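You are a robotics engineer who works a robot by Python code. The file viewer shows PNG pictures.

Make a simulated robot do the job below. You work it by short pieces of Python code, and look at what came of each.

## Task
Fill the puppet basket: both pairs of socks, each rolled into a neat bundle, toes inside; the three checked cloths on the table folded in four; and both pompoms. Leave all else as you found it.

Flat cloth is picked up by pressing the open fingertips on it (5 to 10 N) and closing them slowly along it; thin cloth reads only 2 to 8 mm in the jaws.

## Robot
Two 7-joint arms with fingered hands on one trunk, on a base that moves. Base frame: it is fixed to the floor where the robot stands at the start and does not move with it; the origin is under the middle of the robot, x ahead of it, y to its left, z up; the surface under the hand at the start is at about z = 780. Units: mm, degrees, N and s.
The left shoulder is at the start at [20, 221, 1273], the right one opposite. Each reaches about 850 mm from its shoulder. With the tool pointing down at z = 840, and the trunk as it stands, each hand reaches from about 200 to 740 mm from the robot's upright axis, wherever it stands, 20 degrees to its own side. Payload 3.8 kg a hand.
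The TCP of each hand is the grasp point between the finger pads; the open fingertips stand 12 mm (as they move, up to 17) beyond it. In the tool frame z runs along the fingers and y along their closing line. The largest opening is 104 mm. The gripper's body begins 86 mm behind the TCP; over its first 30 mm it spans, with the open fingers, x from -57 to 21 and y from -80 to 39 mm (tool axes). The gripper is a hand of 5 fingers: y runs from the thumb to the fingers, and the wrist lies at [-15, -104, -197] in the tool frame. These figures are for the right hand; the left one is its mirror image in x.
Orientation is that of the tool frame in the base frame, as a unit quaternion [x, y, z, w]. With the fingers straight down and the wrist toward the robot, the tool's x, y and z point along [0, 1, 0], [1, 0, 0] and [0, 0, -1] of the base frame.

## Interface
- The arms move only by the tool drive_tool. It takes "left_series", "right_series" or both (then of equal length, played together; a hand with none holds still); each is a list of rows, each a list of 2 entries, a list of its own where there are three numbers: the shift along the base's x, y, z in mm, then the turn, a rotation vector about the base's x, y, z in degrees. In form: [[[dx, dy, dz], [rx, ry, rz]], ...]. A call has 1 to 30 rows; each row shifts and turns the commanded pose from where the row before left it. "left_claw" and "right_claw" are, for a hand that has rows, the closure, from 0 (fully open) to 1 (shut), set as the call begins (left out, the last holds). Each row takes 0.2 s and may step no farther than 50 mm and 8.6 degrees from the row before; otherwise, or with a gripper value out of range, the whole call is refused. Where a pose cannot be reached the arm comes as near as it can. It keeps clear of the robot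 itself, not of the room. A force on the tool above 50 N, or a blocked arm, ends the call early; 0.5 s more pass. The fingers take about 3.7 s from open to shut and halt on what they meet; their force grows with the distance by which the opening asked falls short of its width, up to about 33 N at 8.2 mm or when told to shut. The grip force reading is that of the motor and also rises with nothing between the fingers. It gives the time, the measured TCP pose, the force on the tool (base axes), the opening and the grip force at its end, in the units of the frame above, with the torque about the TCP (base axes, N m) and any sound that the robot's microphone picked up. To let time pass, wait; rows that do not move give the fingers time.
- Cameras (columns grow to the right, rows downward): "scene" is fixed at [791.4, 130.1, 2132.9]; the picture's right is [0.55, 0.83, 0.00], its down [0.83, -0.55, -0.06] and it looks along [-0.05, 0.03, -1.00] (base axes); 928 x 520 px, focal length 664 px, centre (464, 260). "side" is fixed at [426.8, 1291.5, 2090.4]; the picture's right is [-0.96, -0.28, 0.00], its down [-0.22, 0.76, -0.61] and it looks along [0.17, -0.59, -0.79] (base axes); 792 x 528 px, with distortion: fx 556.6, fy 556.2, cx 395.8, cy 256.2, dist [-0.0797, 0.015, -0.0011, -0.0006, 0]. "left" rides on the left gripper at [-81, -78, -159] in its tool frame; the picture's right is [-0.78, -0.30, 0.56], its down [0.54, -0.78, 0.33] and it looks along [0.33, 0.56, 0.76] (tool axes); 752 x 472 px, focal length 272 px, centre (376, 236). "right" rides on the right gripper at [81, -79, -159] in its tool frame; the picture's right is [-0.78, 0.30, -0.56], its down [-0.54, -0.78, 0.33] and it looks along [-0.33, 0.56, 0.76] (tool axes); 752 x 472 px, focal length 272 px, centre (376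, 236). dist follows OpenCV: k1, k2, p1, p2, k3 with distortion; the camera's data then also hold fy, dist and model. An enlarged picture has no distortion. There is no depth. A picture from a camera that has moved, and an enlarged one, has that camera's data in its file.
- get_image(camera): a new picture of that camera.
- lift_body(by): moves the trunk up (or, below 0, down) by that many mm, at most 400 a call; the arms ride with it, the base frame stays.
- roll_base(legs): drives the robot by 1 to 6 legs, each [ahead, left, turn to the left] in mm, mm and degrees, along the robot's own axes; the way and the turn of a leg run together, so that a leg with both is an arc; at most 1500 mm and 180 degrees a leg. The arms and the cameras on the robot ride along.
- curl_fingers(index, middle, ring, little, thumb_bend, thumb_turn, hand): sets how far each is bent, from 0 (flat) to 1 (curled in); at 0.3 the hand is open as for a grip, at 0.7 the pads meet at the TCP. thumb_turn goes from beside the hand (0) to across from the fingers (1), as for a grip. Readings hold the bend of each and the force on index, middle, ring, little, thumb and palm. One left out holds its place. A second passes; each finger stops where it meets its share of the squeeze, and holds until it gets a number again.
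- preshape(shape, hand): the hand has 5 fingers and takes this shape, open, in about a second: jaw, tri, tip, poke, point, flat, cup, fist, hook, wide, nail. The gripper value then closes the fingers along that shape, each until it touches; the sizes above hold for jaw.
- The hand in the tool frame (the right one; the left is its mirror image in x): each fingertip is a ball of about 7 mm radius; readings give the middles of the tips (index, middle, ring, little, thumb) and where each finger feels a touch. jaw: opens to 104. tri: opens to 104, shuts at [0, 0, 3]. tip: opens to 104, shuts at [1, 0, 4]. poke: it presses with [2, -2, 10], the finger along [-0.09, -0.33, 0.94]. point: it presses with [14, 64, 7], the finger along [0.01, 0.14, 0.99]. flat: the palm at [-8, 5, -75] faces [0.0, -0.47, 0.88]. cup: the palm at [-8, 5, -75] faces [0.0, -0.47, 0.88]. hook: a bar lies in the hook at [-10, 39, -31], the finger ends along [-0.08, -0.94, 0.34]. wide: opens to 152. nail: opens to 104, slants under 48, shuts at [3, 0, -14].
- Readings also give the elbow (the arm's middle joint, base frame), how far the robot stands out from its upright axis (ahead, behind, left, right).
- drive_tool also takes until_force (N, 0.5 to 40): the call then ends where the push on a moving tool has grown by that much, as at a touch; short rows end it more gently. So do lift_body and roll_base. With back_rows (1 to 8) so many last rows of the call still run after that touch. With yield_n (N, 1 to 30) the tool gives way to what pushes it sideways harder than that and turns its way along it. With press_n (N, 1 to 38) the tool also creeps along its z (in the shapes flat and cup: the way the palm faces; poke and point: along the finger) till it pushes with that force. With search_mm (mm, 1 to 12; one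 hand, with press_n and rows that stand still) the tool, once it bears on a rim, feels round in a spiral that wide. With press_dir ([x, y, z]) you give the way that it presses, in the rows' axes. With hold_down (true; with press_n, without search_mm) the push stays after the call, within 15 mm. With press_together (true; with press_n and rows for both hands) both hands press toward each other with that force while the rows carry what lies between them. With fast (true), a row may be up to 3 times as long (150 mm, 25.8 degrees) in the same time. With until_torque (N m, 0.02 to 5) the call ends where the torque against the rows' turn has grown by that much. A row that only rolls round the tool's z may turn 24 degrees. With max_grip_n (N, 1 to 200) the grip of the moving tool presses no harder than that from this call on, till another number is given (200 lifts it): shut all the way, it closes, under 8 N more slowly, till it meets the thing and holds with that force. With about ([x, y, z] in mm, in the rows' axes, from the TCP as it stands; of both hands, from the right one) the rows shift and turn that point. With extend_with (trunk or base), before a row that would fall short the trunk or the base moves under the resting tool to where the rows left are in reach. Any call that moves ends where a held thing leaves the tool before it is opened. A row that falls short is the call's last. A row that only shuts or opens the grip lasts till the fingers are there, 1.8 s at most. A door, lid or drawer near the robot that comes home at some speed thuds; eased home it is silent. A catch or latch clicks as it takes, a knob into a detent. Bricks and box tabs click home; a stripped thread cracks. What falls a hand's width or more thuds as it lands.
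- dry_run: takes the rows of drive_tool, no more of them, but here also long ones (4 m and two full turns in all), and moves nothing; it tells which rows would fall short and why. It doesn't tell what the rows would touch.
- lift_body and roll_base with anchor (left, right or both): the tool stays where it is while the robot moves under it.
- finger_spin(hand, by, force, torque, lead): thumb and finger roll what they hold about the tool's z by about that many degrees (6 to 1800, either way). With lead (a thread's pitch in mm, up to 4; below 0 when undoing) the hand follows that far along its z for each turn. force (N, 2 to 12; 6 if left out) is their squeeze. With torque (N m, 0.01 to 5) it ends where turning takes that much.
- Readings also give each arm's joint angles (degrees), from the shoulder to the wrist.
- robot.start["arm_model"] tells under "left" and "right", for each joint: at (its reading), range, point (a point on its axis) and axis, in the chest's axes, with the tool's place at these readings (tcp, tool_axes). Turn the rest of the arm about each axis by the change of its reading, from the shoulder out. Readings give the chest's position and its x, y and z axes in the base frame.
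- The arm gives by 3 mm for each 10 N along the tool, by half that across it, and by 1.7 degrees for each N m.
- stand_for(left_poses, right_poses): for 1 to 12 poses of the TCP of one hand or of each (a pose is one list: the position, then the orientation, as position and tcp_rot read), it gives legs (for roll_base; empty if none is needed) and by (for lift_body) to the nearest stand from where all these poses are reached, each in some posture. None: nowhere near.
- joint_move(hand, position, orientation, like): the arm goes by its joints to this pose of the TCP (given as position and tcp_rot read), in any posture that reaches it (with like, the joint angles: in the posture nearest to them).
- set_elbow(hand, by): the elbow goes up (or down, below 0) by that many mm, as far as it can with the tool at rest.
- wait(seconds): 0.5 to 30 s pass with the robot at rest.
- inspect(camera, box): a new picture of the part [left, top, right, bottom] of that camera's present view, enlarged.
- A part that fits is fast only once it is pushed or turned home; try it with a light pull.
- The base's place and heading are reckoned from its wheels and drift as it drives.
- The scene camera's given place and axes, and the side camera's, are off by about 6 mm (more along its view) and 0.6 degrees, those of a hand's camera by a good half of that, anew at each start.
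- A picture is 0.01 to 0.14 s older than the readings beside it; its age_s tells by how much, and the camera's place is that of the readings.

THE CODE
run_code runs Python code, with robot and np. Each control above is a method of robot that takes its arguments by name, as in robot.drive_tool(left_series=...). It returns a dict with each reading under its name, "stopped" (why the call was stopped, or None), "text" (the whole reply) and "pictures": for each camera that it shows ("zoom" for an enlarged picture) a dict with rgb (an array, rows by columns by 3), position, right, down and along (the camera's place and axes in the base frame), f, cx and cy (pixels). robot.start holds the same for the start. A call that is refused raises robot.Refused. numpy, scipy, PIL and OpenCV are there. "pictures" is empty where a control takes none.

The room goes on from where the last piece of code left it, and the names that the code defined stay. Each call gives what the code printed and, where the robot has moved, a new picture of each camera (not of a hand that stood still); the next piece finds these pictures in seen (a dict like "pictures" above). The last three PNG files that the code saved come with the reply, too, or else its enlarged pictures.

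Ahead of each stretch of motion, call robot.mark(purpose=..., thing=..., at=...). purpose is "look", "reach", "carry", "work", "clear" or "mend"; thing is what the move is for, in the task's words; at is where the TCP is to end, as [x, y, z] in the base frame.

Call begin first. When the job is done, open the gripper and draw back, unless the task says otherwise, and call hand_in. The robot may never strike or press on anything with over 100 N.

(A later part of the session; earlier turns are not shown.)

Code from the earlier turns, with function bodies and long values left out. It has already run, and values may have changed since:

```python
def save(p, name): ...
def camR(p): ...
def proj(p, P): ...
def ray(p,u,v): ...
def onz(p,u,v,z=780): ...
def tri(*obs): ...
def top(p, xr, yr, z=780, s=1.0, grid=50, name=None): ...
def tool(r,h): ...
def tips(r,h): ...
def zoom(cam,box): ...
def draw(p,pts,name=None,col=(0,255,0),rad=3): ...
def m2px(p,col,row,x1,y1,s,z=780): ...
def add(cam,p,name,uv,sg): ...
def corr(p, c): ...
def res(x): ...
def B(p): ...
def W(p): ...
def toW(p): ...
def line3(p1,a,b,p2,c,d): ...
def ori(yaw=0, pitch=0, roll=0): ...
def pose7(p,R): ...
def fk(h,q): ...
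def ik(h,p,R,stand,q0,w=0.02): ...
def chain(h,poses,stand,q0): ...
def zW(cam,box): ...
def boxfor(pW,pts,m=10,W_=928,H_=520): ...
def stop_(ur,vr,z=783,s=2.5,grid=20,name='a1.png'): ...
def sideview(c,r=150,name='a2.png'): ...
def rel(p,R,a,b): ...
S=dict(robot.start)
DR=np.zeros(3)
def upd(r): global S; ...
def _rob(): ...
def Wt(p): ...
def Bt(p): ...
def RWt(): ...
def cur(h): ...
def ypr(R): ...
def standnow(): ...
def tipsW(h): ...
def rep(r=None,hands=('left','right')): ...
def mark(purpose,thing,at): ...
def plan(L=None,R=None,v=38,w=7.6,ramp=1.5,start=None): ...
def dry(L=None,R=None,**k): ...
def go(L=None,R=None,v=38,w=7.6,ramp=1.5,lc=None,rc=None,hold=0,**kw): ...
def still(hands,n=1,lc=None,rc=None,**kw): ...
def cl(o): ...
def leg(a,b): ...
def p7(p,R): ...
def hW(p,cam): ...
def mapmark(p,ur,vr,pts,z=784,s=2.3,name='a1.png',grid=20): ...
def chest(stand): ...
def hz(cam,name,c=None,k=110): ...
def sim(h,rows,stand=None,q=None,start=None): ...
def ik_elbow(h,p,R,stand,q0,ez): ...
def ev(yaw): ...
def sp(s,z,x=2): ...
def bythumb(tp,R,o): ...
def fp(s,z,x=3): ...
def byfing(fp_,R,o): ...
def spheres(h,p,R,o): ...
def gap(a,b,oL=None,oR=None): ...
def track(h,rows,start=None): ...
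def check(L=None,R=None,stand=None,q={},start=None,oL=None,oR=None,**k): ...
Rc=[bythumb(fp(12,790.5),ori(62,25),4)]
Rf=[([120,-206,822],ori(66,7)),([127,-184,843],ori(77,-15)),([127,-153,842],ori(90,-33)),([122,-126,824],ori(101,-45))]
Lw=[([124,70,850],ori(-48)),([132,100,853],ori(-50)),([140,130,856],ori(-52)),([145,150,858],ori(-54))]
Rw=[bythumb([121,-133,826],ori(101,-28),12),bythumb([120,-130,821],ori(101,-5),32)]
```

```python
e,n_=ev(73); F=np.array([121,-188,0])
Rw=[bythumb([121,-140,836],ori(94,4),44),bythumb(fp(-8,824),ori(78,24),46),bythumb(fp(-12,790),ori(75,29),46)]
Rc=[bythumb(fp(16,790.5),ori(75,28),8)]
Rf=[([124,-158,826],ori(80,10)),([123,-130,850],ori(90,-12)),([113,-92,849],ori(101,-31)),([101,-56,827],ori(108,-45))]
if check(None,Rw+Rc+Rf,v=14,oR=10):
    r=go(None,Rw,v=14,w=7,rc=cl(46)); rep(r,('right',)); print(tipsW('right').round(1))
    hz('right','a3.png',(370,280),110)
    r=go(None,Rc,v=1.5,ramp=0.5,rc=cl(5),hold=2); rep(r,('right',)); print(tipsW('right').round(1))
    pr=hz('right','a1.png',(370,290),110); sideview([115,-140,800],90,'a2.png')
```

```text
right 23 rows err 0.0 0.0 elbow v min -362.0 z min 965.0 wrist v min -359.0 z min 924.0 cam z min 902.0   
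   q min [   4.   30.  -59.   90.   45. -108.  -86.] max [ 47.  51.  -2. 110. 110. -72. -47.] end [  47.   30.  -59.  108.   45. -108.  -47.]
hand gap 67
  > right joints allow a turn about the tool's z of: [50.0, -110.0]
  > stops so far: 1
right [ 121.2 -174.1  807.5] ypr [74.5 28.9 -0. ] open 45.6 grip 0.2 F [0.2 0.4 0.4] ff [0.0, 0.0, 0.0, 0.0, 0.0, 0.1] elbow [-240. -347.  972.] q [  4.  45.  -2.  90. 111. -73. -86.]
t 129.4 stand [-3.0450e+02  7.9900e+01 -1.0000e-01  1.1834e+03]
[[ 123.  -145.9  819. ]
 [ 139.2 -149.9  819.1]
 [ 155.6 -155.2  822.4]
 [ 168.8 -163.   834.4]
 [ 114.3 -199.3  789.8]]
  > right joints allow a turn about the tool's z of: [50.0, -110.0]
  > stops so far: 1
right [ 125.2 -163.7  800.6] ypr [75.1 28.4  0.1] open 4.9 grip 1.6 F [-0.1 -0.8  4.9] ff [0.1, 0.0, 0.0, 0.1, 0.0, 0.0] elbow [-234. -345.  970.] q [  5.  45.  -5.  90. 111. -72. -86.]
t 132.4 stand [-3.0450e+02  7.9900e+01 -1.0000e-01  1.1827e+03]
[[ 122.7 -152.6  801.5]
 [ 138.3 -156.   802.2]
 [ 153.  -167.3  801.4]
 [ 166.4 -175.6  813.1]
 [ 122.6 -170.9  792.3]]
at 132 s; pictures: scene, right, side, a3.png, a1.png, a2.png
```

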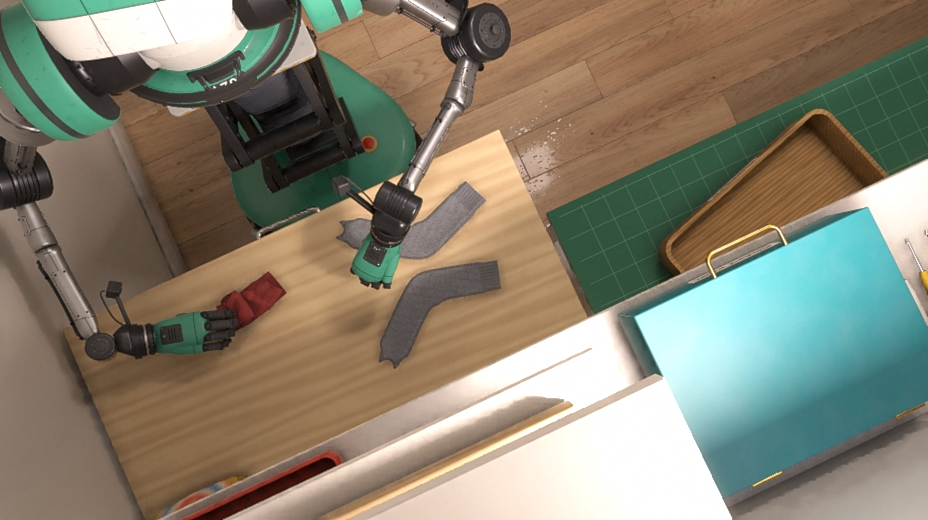

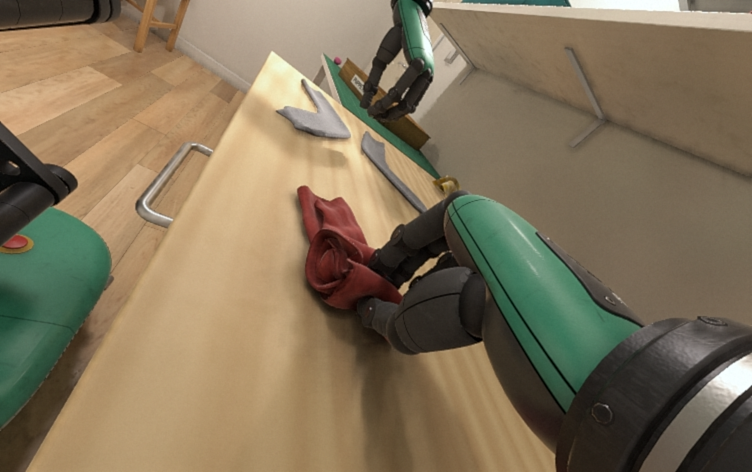

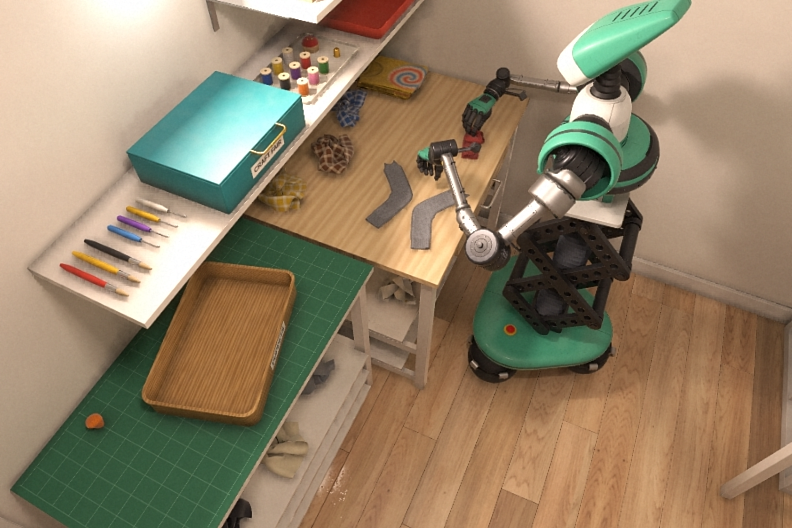

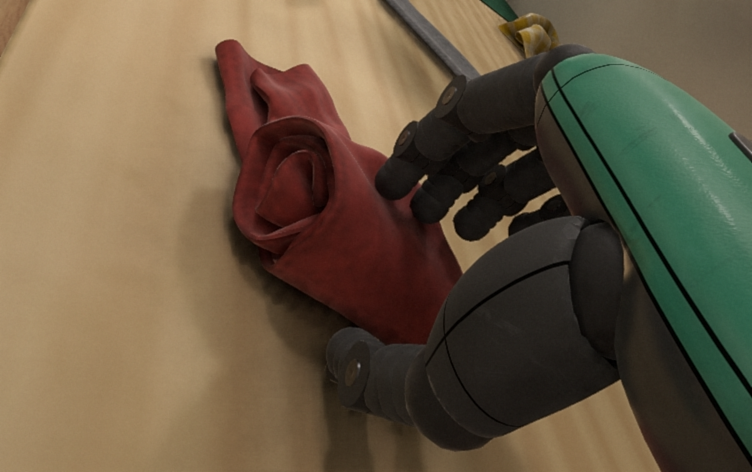

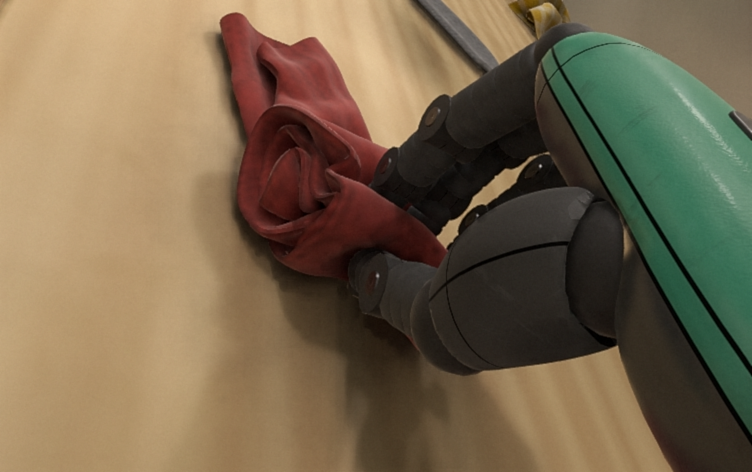

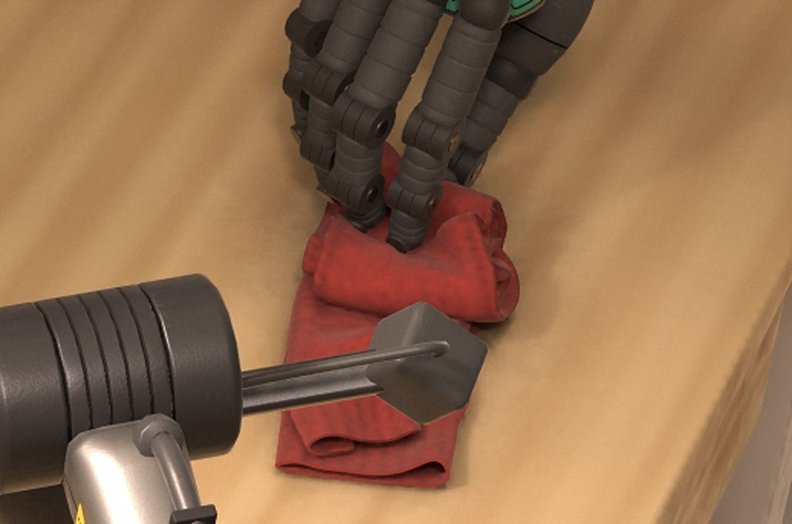

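```python
Rf=[([127,-155,826],ori(80,10)),([126,-128,850],ori(89,-12)),([117,-90,849],ori(99,-31)),([106,-54,827],ori(105,-45))]
r=go(None,Rf,v=14,w=6.5,rc=cl(3)); rep(r,('right',)); print(tipsW('right').round(1))
pr=hz('right','a1.png',(370,290),110); pl=hz('left','a2.png',(490,70),65)
```

```text
> right joints allow a turn about the tool's z of: [180.0, -60.0]
  > stops so far: 1
right [106.1 -53.5 825.2] ypr [105.5 -45.4   0.3] open 2.3 grip 0.4 F [ 0.1 -0.1  0.5] ff [0.0, 0.0, 0.0, 0.0, 0.1, 0.0] elbow [ -68. -263.  994.] q [  49.   30.  -61.  106.   46. -107.  -44.]
t 136.0 stand [-3.0450e+02  7.9900e+01 -1.0000e-01  1.1826e+03]
[[100.  -52.1 817.3]
 [115.6 -47.5 816.5]
 [133.1 -44.8 823.5]
 [144.9 -30.9 829.9]
 [109.8 -64.6 831.6]]
at 136 s; pictures: scene, right, side, a1.png, a2.png
```

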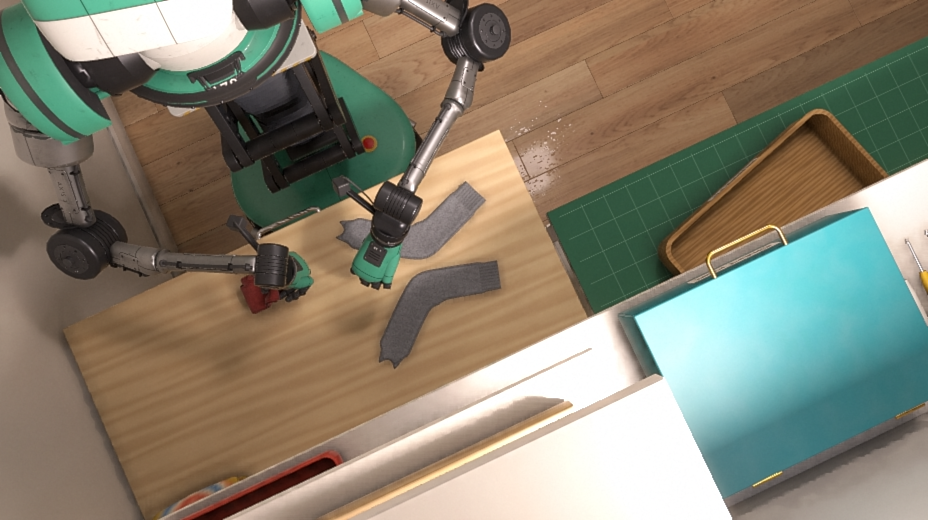

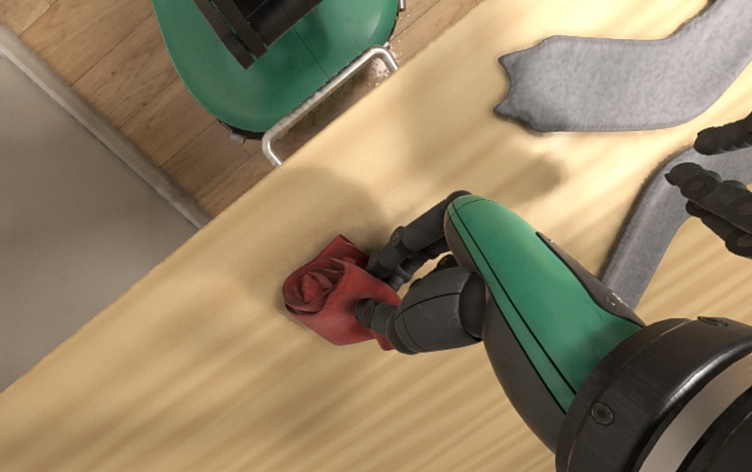

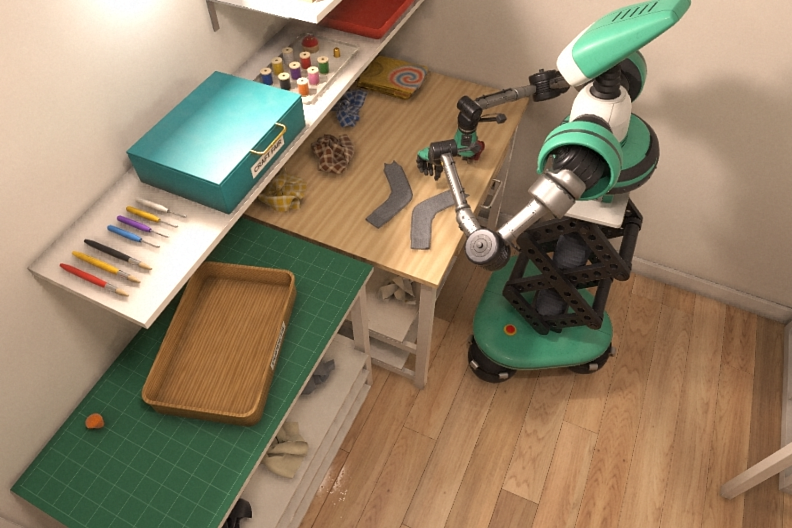

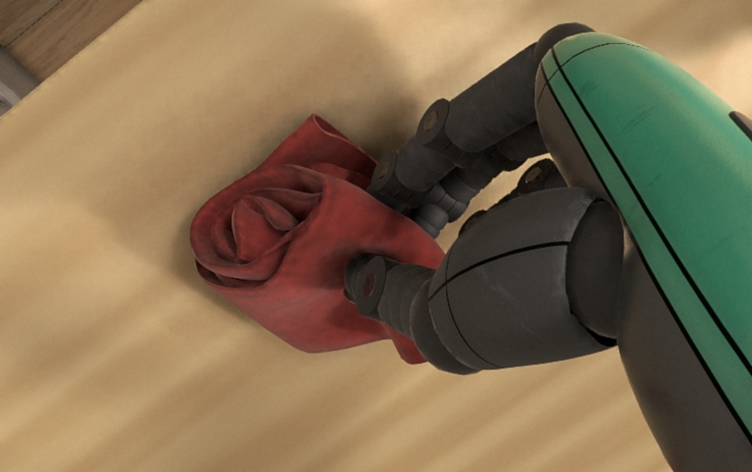

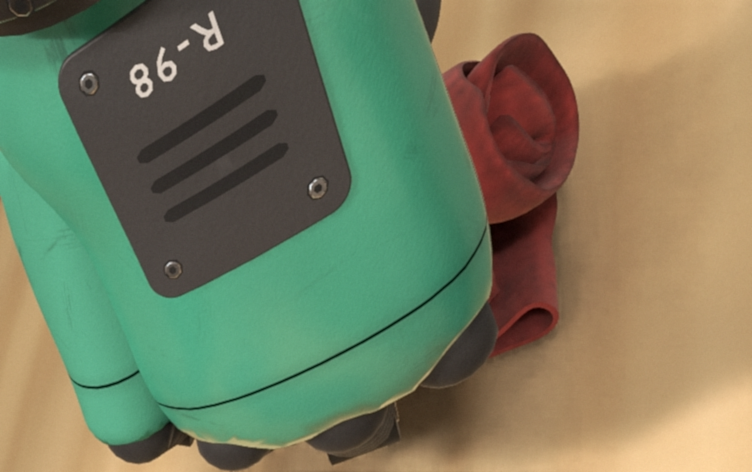

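```python
Rw=[bythumb([106,-52,829],ori(105,-42),3),bythumb([103,-40,826],ori(104,-25),14),bythumb([100,-28,820],ori(100,-5),32),bythumb([118,-25,860],ori(75,0),36),([190,10,885],ori(35,0))]
Lw=[([148,158,858],ori(-52)),([158,180,860],ori(-46)),([172,205,862],ori(-38)),([200,245,864],ori(-24)),([235,290,865],ori(-8))]
if check(Lw,Rw,v=[10,10,10,25,35],w=7,oR=36):
    mark('clear','red sock bundle',Rw[-1][0])
    r=go(Lw[:3],Rw[:3],v=[8,12,12],w=6,ramp=0.5,rc=cl(36)); 
    r=go(Lw[3:],Rw[3:],v=[25,35],w=7.6,ramp=1); rep(r)
    stop_((30,180),(-160,40),z=800,s=4.5,grid=10,name='a1.png'); sideview([105,-60,800],70,'a2.png')
    pr=hW(seen['right'],'right')
```

```text
left 18 rows err 0.0 0.0 elbow v min 486.0 z min 998.0 wrist v min 246.0 z min 1055.0 cam z min 1017.0   
   q min [ 35.  43. -46. 109.  37. -71.  -2.] max [ 38.  49. -36. 116.  55. -65.  32.] end [ 36.  47. -36. 109.  37. -71.  32.]
right 18 rows err 0.0 0.0 elbow v min -300.0 z min 952.0 wrist v min -105.0 z min 1028.0 cam z min 987.0   
   q min [  31.   27.  -61.  106.   36. -107.  -53.] max [ 49.  36. -32. 115.  71. -78.   8.] end [ 34.  27. -33. 113.  36. -81.   8.]
hand gap 61
  > left joints allow a turn about the tool's z of: [190.0, -70.0]
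  > right joints allow a turn about the tool's z of: [90.0, -190.0]
  > stops so far: 1
left [235.3 290.4 865.5] ypr [-8.1  0.  -0.2] open 4.2 grip 0.1 F [ 0.5 -0.3  0.6] ff [0.0, 0.1, 0.1, 0.0, 0.0, 0.0] elbow [-134.  504. 1007.] q [ 36.  47. -36. 109.  37. -71.  32.]
right [189.5  11.1 884.7] ypr [35.1 -0.1 -0.1] open 33.1 grip 0.0 F [-0.1 -0.   0.1] ff [0.0, 0.1, 0.0, 0.0, 0.1, 0.1] elbow [-113. -266.  957.] q [ 34.  29. -35. 113.  37. -80.  10.]
t 141.0 stand [-3.0450e+02  7.9900e+01 -1.0000e-01  1.1825e+03]
at 141 s; pictures: scene, right, left, side, a1.png, a2.png
```

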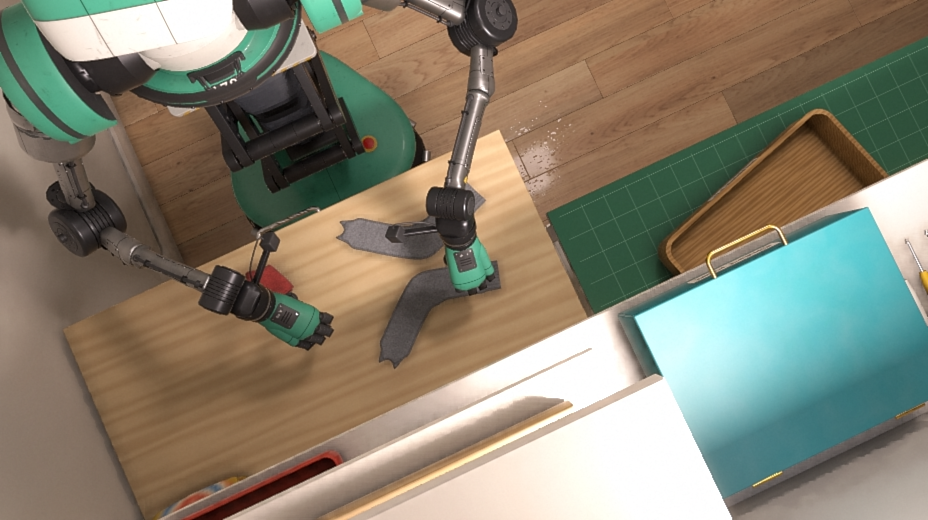

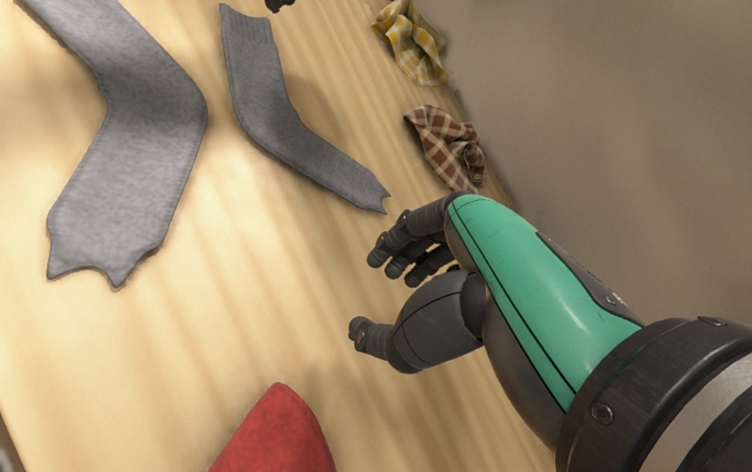

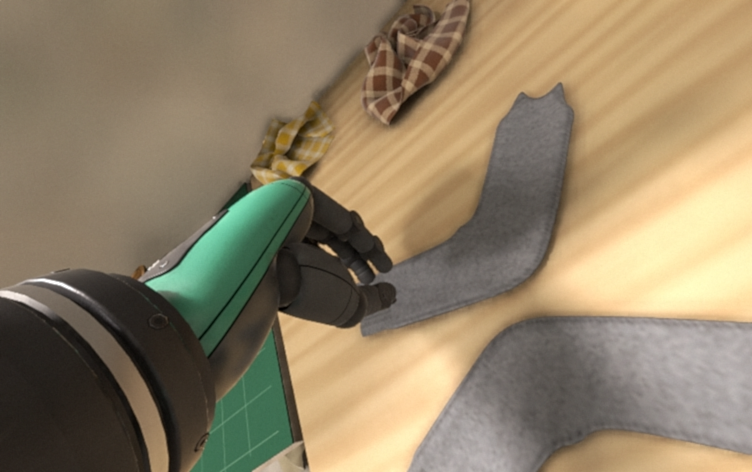

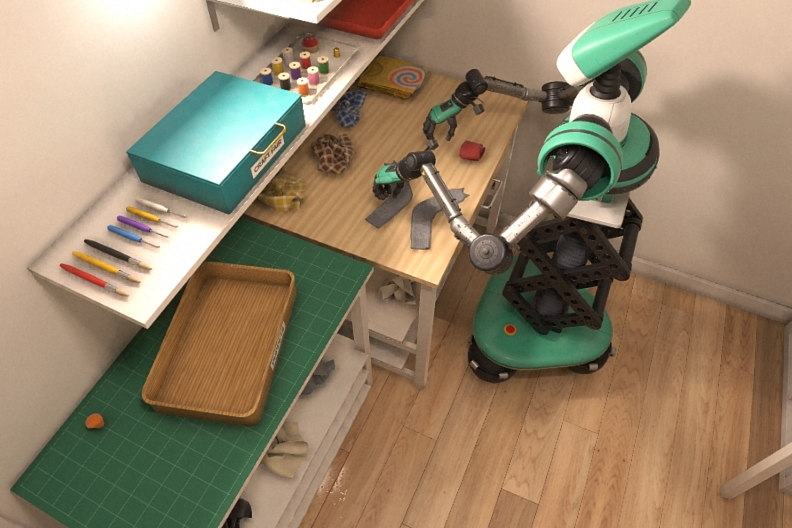

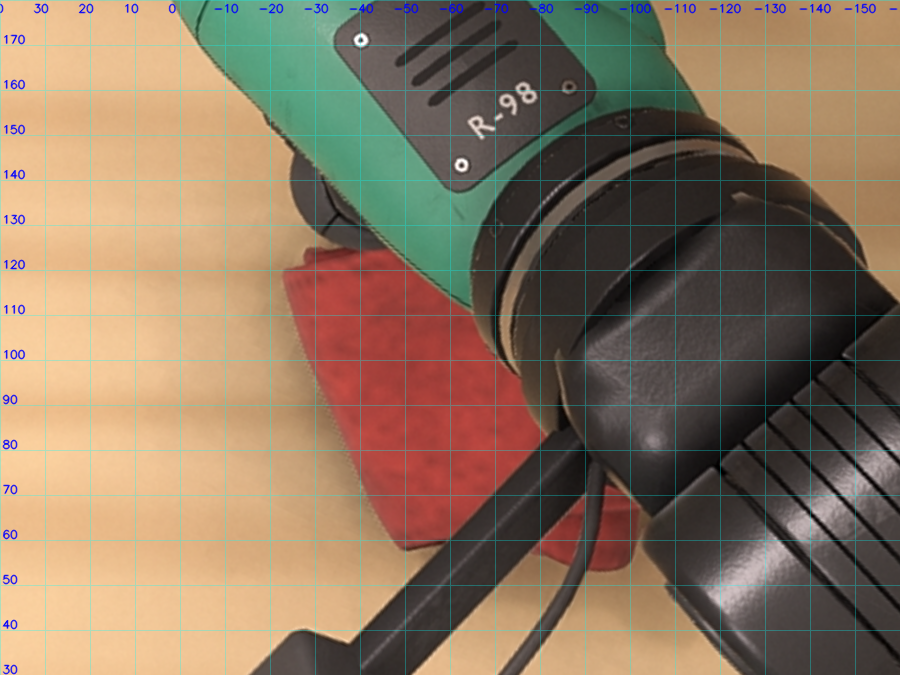

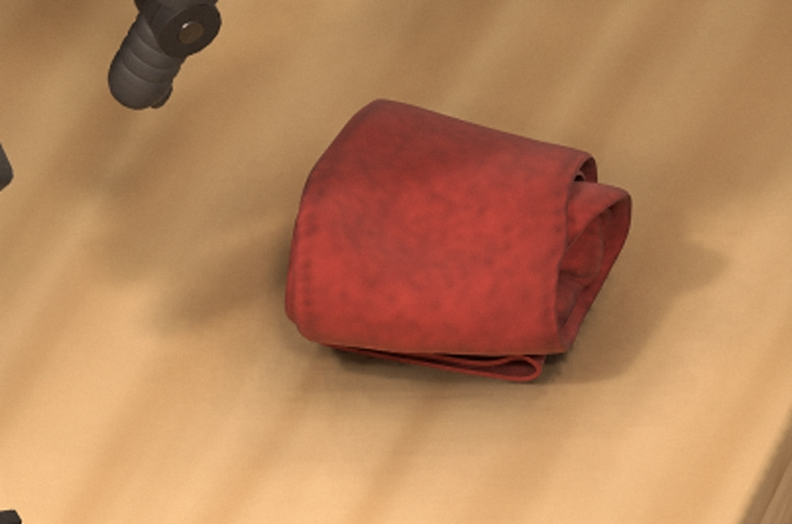

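```python
stn=(-305,370,0,1183)
qq={h:ik(h,*cur(h),stn,S[h+'_joint angles'])[0] for h in('left','right')}; print({h:q.round() for h,q in qq.items()})
gR=(np.array([337,112,800.]),ori(32,-1)); gL=(np.array([286,339,800.]),ori(-12,-1))
Lw=[([280,335,835],ori(-12)),gL,([262,341,845],ori(-9,5,-2)),([185,352,888],ori(-3,14,-5)),([110,364,850],ori(3,22,-8)),([76,368,806],ori(5,25,-8))]
Rw=[([325,105,835],ori(32)),gR,([300,114,850],ori(24,5,2)),([190,122,895],ori(5,14,5)),([90,127,855],ori(-10,22,8)),([47,128,806],ori(-15,25,8))]
check(Lw,Rw,stand=stn,q=qq,oL=10,oR=10)
seq=[([75,130,795],ori(55,2)),([110,180,820],ori(58,-45)),([90,150,800],ori(58,25)),([125,215,820],ori(70,-45)),([120,205,800],ori(70,28)),([135,290,822],ori(105,-45)),([138,265,802],ori(95,29)),([100,375,826],ori(110,-45))]
check(None,seq,stand=stn,q=qq,start={'right':cur('right'),'left':(np.array([200,650,900.]),ori(0))})
```

```text
{'left': array([ 51.,   4., -57.,  86.,  12., -84.,  49.]), 'right': array([ 15.,  44.,   7., 101.,  65., -80., -30.])}
left 17 rows err 0.0 0.0 elbow v min 591.0 z min 919.0 wrist v min 325.0 z min 937.0 cam z min 926.0   
   q min [ 19.   5. -71.  76. -39. -83.  40.] max [ 52.  30. -54. 126.  18. -68.  83.] end [ 19.  30. -71. 123. -39. -79.  83.]
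right 17 rows err 2.8 0.3 elbow v min -53.0 z min 908.0 wrist v min -51.0 z min 937.0 cam z min 926.0   
   q min [-43.  -2. -16.  66.  -5. -80. -30.] max [ 44.  43.   7. 142.  63. -28.  16.] end [-43.  -2.   4. 139.  -5. -28.  16.]
hand gap 30
right 77 rows err 0.0 0.0 elbow v min -56.0 z min 916.0 wrist v min -53.0 z min 934.0 cam z min 910.0   
   q min [ -13.    3.  -59.   84.   30. -113.  -83.] max [ 46.  44.  12. 121.  84. -66. -19.] end [  46.    3.  -59.   90.   30. -113.  -48.]
hand gap 52
at 141 s; pictures: none, as the robot has not moved
```

```python
stn=(-312,365,0,1183)
mark('reach','far grey sock',[331,115,795])
r=upd(robot.roll_base(legs=[leg(standnow(),stn)],anchor='both')); rep(r)
pr=hW(seen['right'],'right') if False else hW(robot.get_image(camera='right')['pictures']['right'],'right'); pl=hW(robot.get_image(camera='left')['pictures']['left'],'left')
GL=[(351,88),(326,66),(36,111),(63,91),(295,351),(241,367),(121,398),(68,378),(199,215),(177,243)]
mapmark(pr,(10,380),(20,420),GL,name='a1.png'); mapmark(pl,(10,380),(20,420),GL,name='a2.png')
z=zW('side',[340,110,540,250]); draw(z,np.vstack([tipsW('left'),tipsW('right')]),'a3.png');
```

```text
> stops so far: 1
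left [234.6 296.6 865.5] ypr [-7.4  0.1 -0.1] open 4.2 grip 0.1 F [ 0.1 -0.1  0.2] ff [0.1, 0.0, 0.0, 0.1, 0.0, 0.0] elbow [-50. 588. 987.] q [ 52.   4. -56.  85.  13. -83.  49.]
right [191.6  17.1 884.4] ypr [36.  -0.1 -0.2] open 33.1 grip 0.0 F [0.  0.4 0. ] ff [0.0, 0.1, 0.1, 0.0, 0.0, 0.0] elbow [-206.  -95. 1023.] q [ 16.  56.  -3. 100.  74. -69. -26.]
t 147.4 stand [-3.1020e+02  3.6710e+02  6.0000e-01  1.1829e+03]
at 147 s; pictures: scene, right, left, side, a1.png, a2.png, a3.png
```

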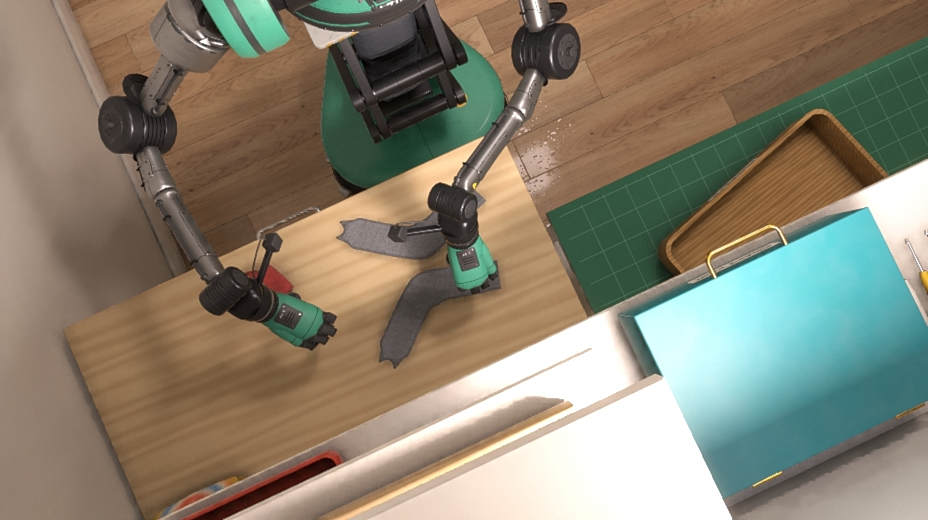

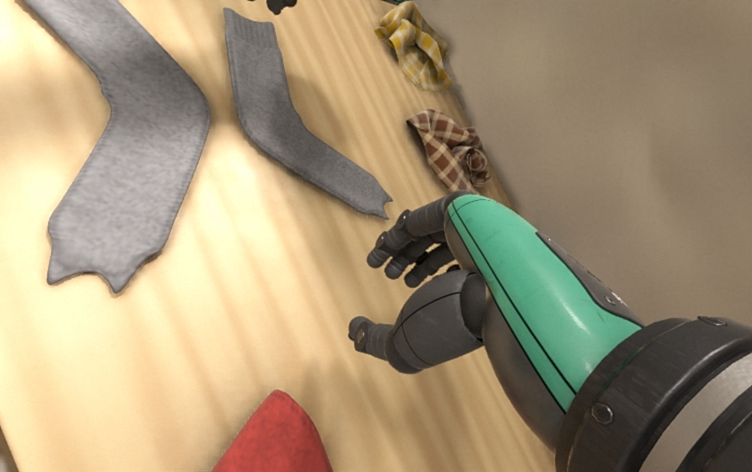

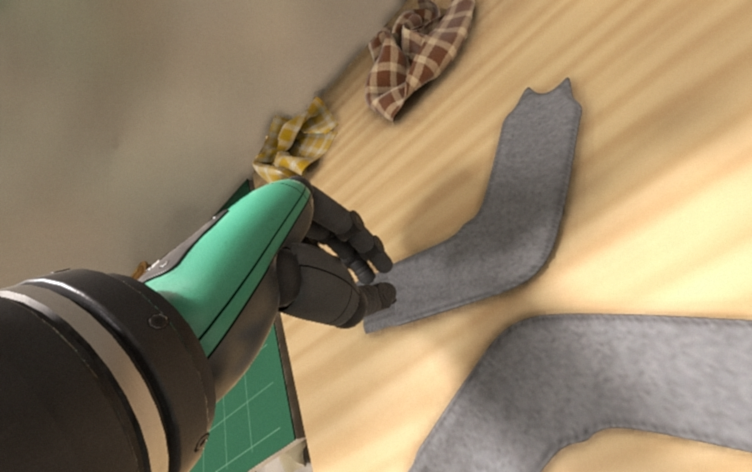

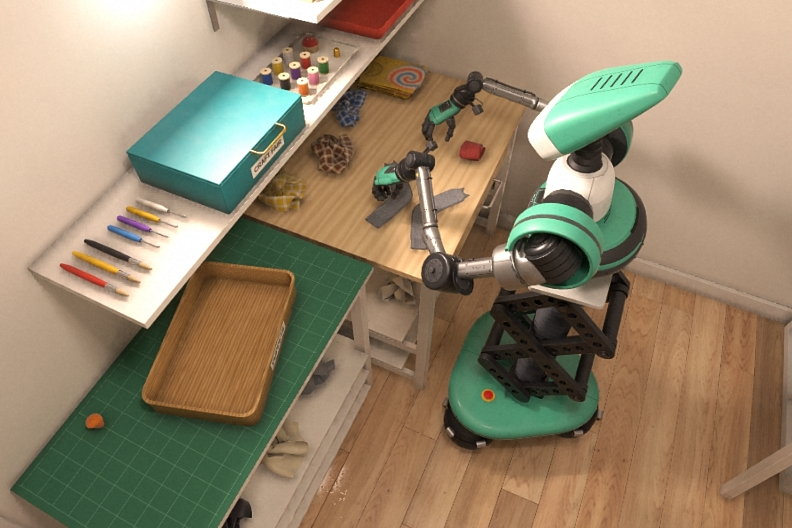

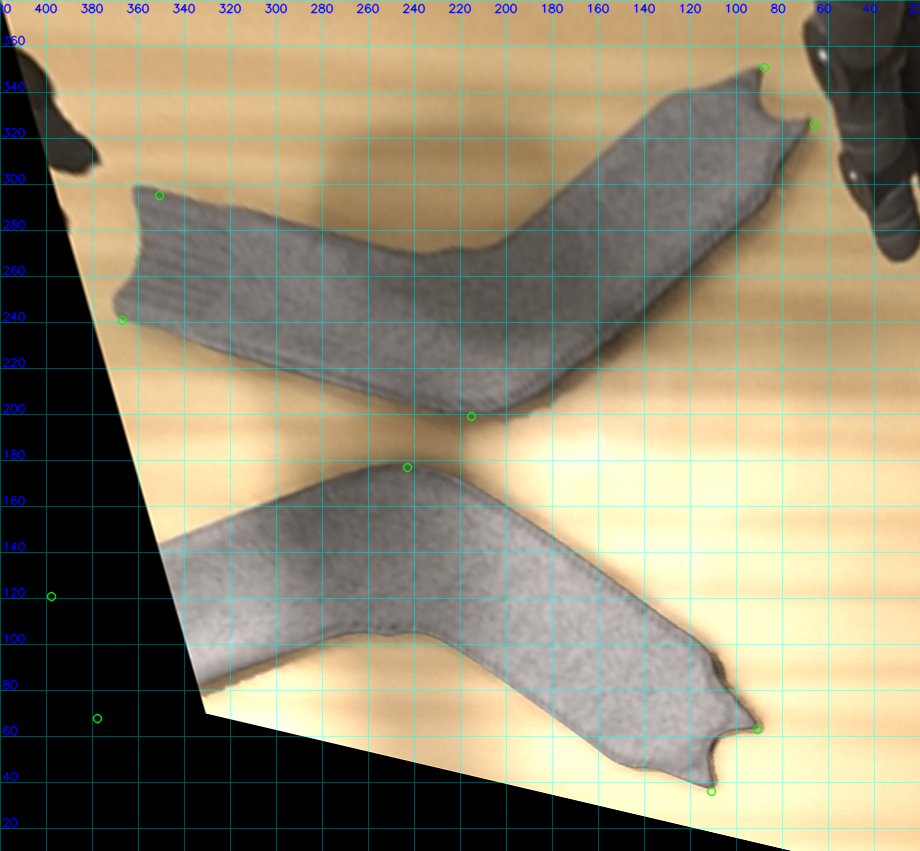

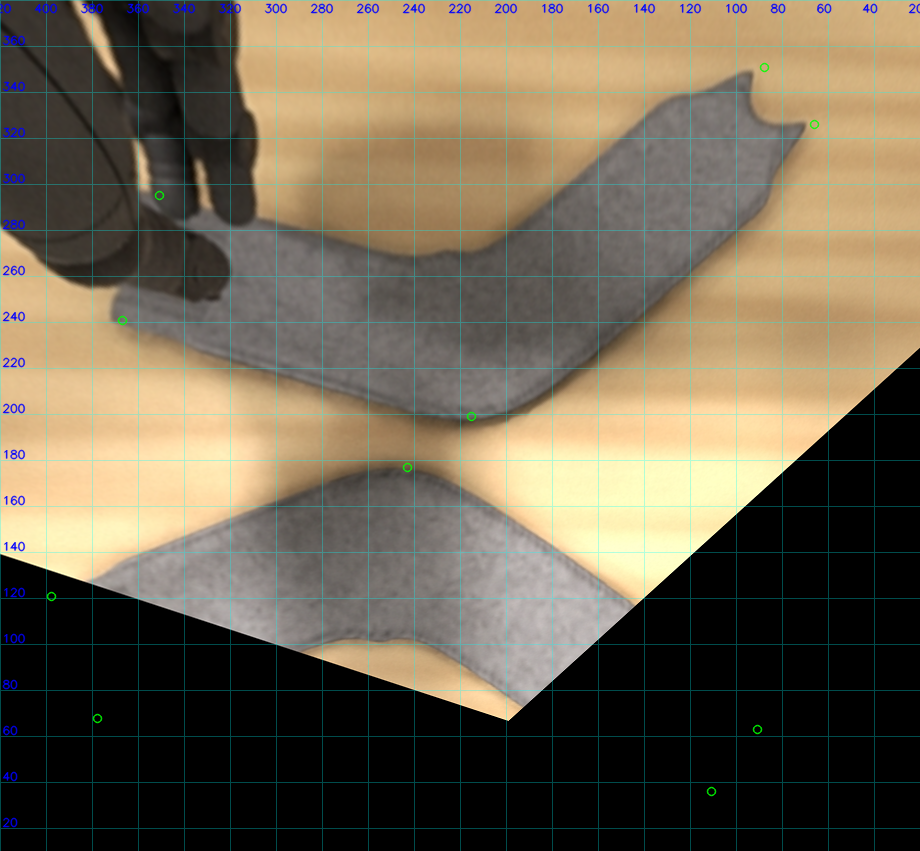

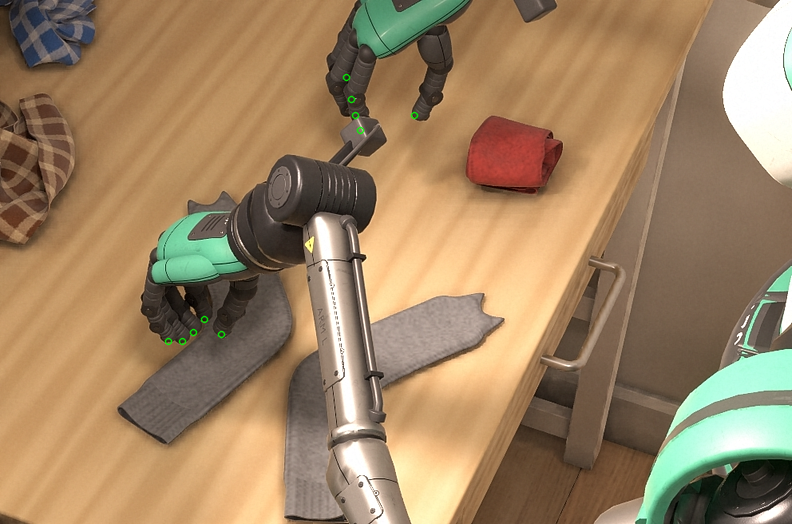

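```python
DR[:]=[0,-2,0]
gR=(np.array([330,114,799.]),ori(35,-1)); gL=(np.array([285,339,799.]),ori(-12,-1))
Lw=[([278,333,832],ori(-11,-1)),gL]; Rw=[([312,100,832],ori(35,-1)),gR]
def pinch(hands,n=4,f=6,c=1):
    r=still(hands,n,press_n=f)
    for h in hands: print(h,'pressed z',cur(h)[0][2].round(1),'F',S[h+'_ft_force'][2],'tips z',tipsW(h)[:,2].round(1))
    r=still(hands,4,press_n=f,**{h[0]+'c':c for h in hands}); rep(r,hands); return r
if check(Lw,Rw,oL=22,oR=22):
    d=dry(Lw,Rw)
    r=go(Lw,Rw,v=[32,14],lc=cl(22),rc=cl(22)); rep(r)
    if not r['stopped']: r=pinch(('left','right'))
    hz('right','a1.png',(370,290),90); hz('left','a2.png',(380,290),90); sideview([300,220,790],150,'a3.png')
```

```text
left 7 rows err 0.0 0.0 elbow v min 590.0 z min 986.0 wrist v min 327.0 z min 998.0 cam z min 959.0   
   q min [ 52.   5. -56.  72.  13. -83.  38.] max [ 53.   7. -54.  86.  18. -67.  48.] end [ 52.   7. -55.  72.  18. -67.  38.]
right 7 rows err 0.0 0.0 elbow v min -92.0 z min 997.0 wrist v min -49.0 z min 998.0 cam z min 959.0   
   q min [ 20.  29. -26.  63.  56. -71. -31.] max [ 47.  55.  -6.  99.  72. -62. -24.] end [ 47.  29. -26.  63.  56. -62. -31.]
hand gap 94
dry 7 rows: every row is in reach
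left fingertips at the last pose, as now bent (base frame): [[822.0, 185.0, 795.0], [828.0, 201.0, 795.0], [834.0, 217.0, 799.0], [842.0, 230.0, 811.0], [805.0, 198.0, 796.0]]
right fingertips at the last pose, as now bent (base frame): [[846.0, -19.0, 794.0], [854.0, -34.0, 795.0], [861.0, -49.0, 799.0], [870.0, -62.0, 812.0], [803.0, -47.0, 797.0]]
  > left joints allow a turn about the tool's z of: [80.0, -70.0]
  > right joints allow a turn about the tool's z of: [120.0, -30.0]
  > stops so far: 1
left [284.6 338.3 798.1] ypr [-11.9  -1.1  -0. ] open 18.6 grip 0.0 F [ 0.6 -0.4  0.2] ff [0.1, 0.0, 0.0, 0.1, 0.1, 0.0] elbow [-52. 598. 986.] q [ 52.   7. -54.  71.  18. -67.  38.]
right [330.  113.3 798.9] ypr [35.2 -1.1  0. ] open 21.3 grip 0.0 F [0.1 0.3 0.3] ff [0.2, 0.0, 0.1, 0.0, 0.0, 0.1] elbow [ -72.   16. 1000.] q [ 48.  29. -27.  62.  56. -62. -31.]
t 149.8 stand [-3.1020e+02  3.6500e+02  6.0000e-01  1.1831e+03]
left pressed z 791.3 F 2.6 tips z [786.6 787.1 791.7 802.6 788.9]
right pressed z 794.2 F 5.6 tips z [790.8 789.3 793.7 807.7 791.6]
  > left joints allow a turn about the tool's z of: [70.0, -60.0]
  > right joints allow a turn about the tool's z of: [120.0, -30.0]
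  > stops so far: 1
left [284.1 338.8 791.2] ypr [-11.9  -0.9  -0.1] open 0.0 grip 32.6 F [-0.3  0.4  5.2] ff [0.0, 0.1, 0.0, 0.0, 0.0, 0.1] elbow [-53. 597. 984.] q [ 51.   6. -54.  70.  17. -66.  38.]
right [329.6 114.1 794.2] ypr [35.2 -0.8 -0.2] open 0.0 grip 32.8 F [-1.1 -0.1  6.2] ff [0.0, 2.6, 0.0, 0.0, 0.0, 0.0] elbow [-73.  18. 998.] q [ 47.  28. -27.  61.  56. -61. -32.]
t 153.4 stand [-3.1020e+02  3.6500e+02  6.0000e-01  1.1832e+03]
at 154 s; pictures: scene, right, left, side, a1.png, a2.png, a3.png
```

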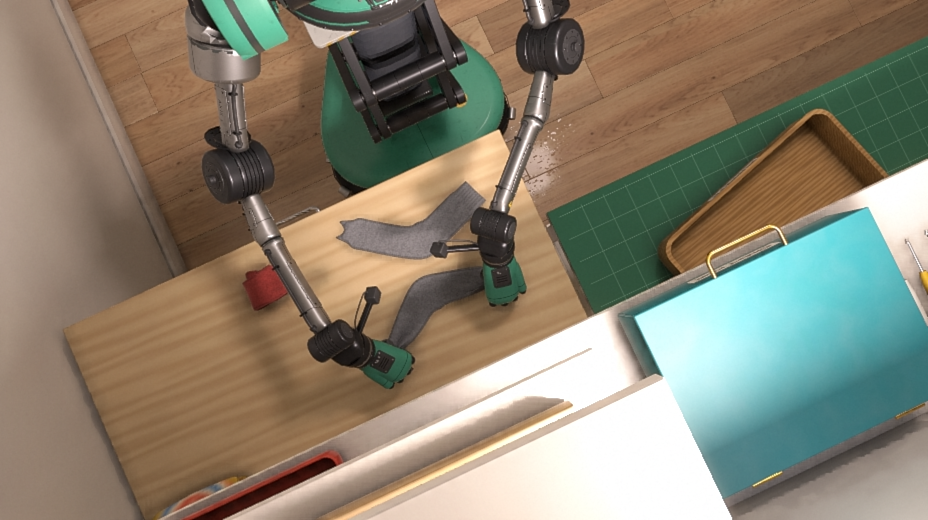

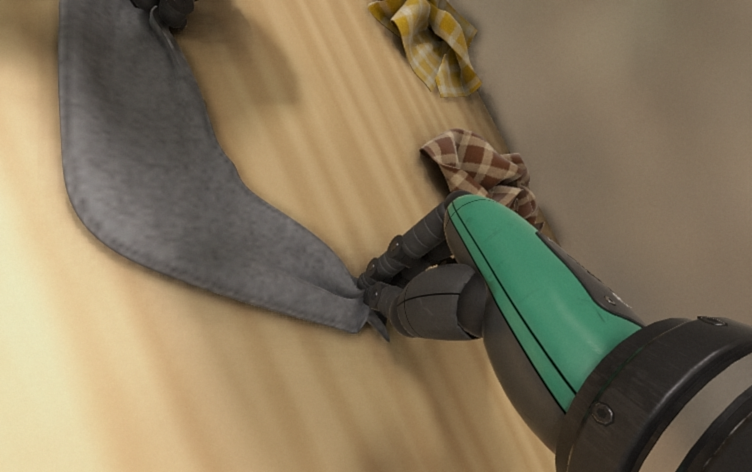

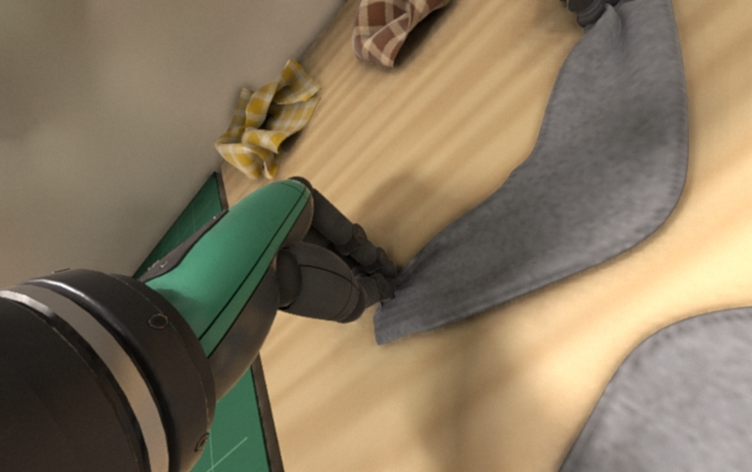

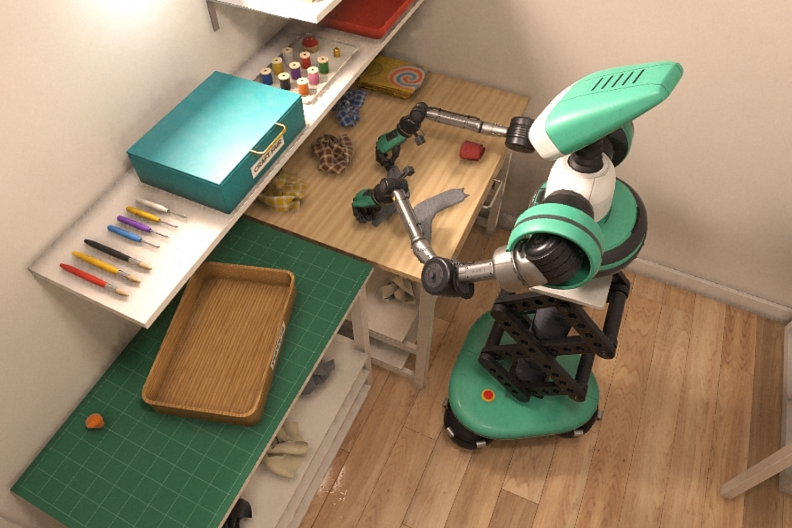

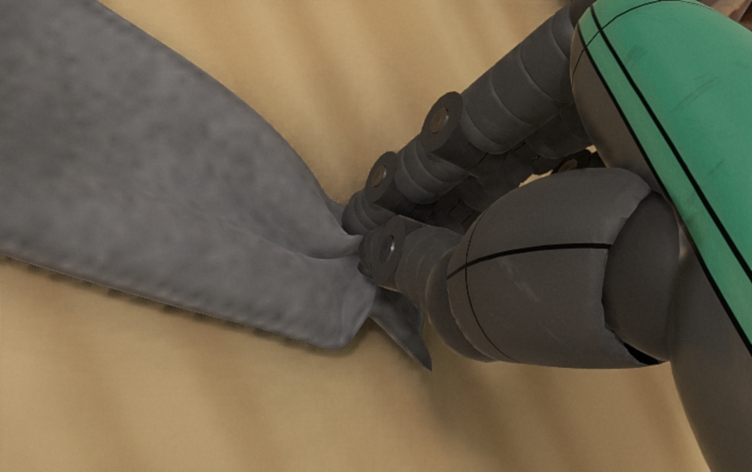

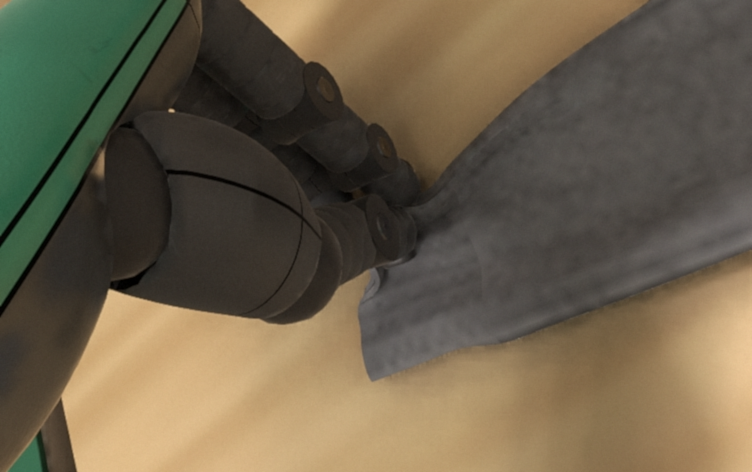

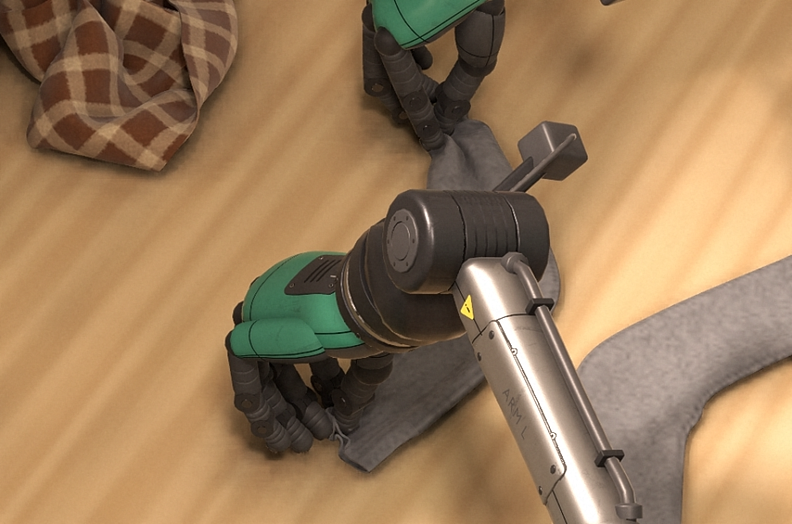

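```python
Lw=[([274,341,825],ori(-10,2,-1)),([240,346,872],ori(-6,6,-3)),([182,354,897],ori(-2,9,-5))]
Rw=[([317,115,828],ori(29,2,1)),([268,119,876],ori(16,6,3)),([178,124,899],ori(2,9,5))]
if check(Lw,Rw):
    mark('carry','far grey sock onto the near grey sock',[76,127,806])
    r=go(Lw,Rw,v=22); rep(r)
    hz('right','a1.png',(260,200),160); hz('left','a2.png',(490,200),160); sideview([180,240,830],150,'a3.png')
```

```text
left 7 rows err 0.0 0.0 elbow v min 605.0 z min 952.0 wrist v min 376.0 z min 1000.0 cam z min 962.0   
   q min [ 40.   8. -54.  75.   4. -87.  39.] max [ 50.  19. -52. 114.  16. -68.  56.] end [ 40.  19. -53. 114.   4. -87.  56.]
right 7 rows err 0.0 0.0 elbow v min -42.0 z min 955.0 wrist v min 44.0 z min 1003.0 cam z min 965.0   
   q min [  6.  30. -26.  67.  29. -72. -27.] max [ 45.  40.  -4. 127.  55. -62.  27.] end [  6.  40.  -4. 127.  29. -72.  27.]
hand gap 56
  > left joints allow a turn about the tool's z of: [230.0, -50.0]
  > right joints allow a turn about the tool's z of: [70.0, -210.0]
  > stops so far: 1
left [182.6 354.  893.8] ypr [-2.  9. -5.] open 0.0 grip 33.4 F [-0.1 -0.9  0. ] ff [0.0, 0.0, 0.1, 0.0, 0.1, 0.1] elbow [-101.  658.  952.] q [ 40.  18. -53. 113.   4. -86.  56.]
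right [178.  123.  895.1] ypr [2.  8.8 5.4] open 0.0 grip 33.1 F [-0.2  0.6  0. ] ff [0.0, 0.0, 0.0, 0.1, 0.0, 0.0] elbow [-232.  -58.  968.] q [  7.  44.  -6. 126.  31. -69.  31.]
t 156.6 stand [-3.102e+02  3.650e+02  6.000e-01  1.183e+03]
at 157 s; pictures: scene, right, left, side, a1.png, a2.png, a3.png
```

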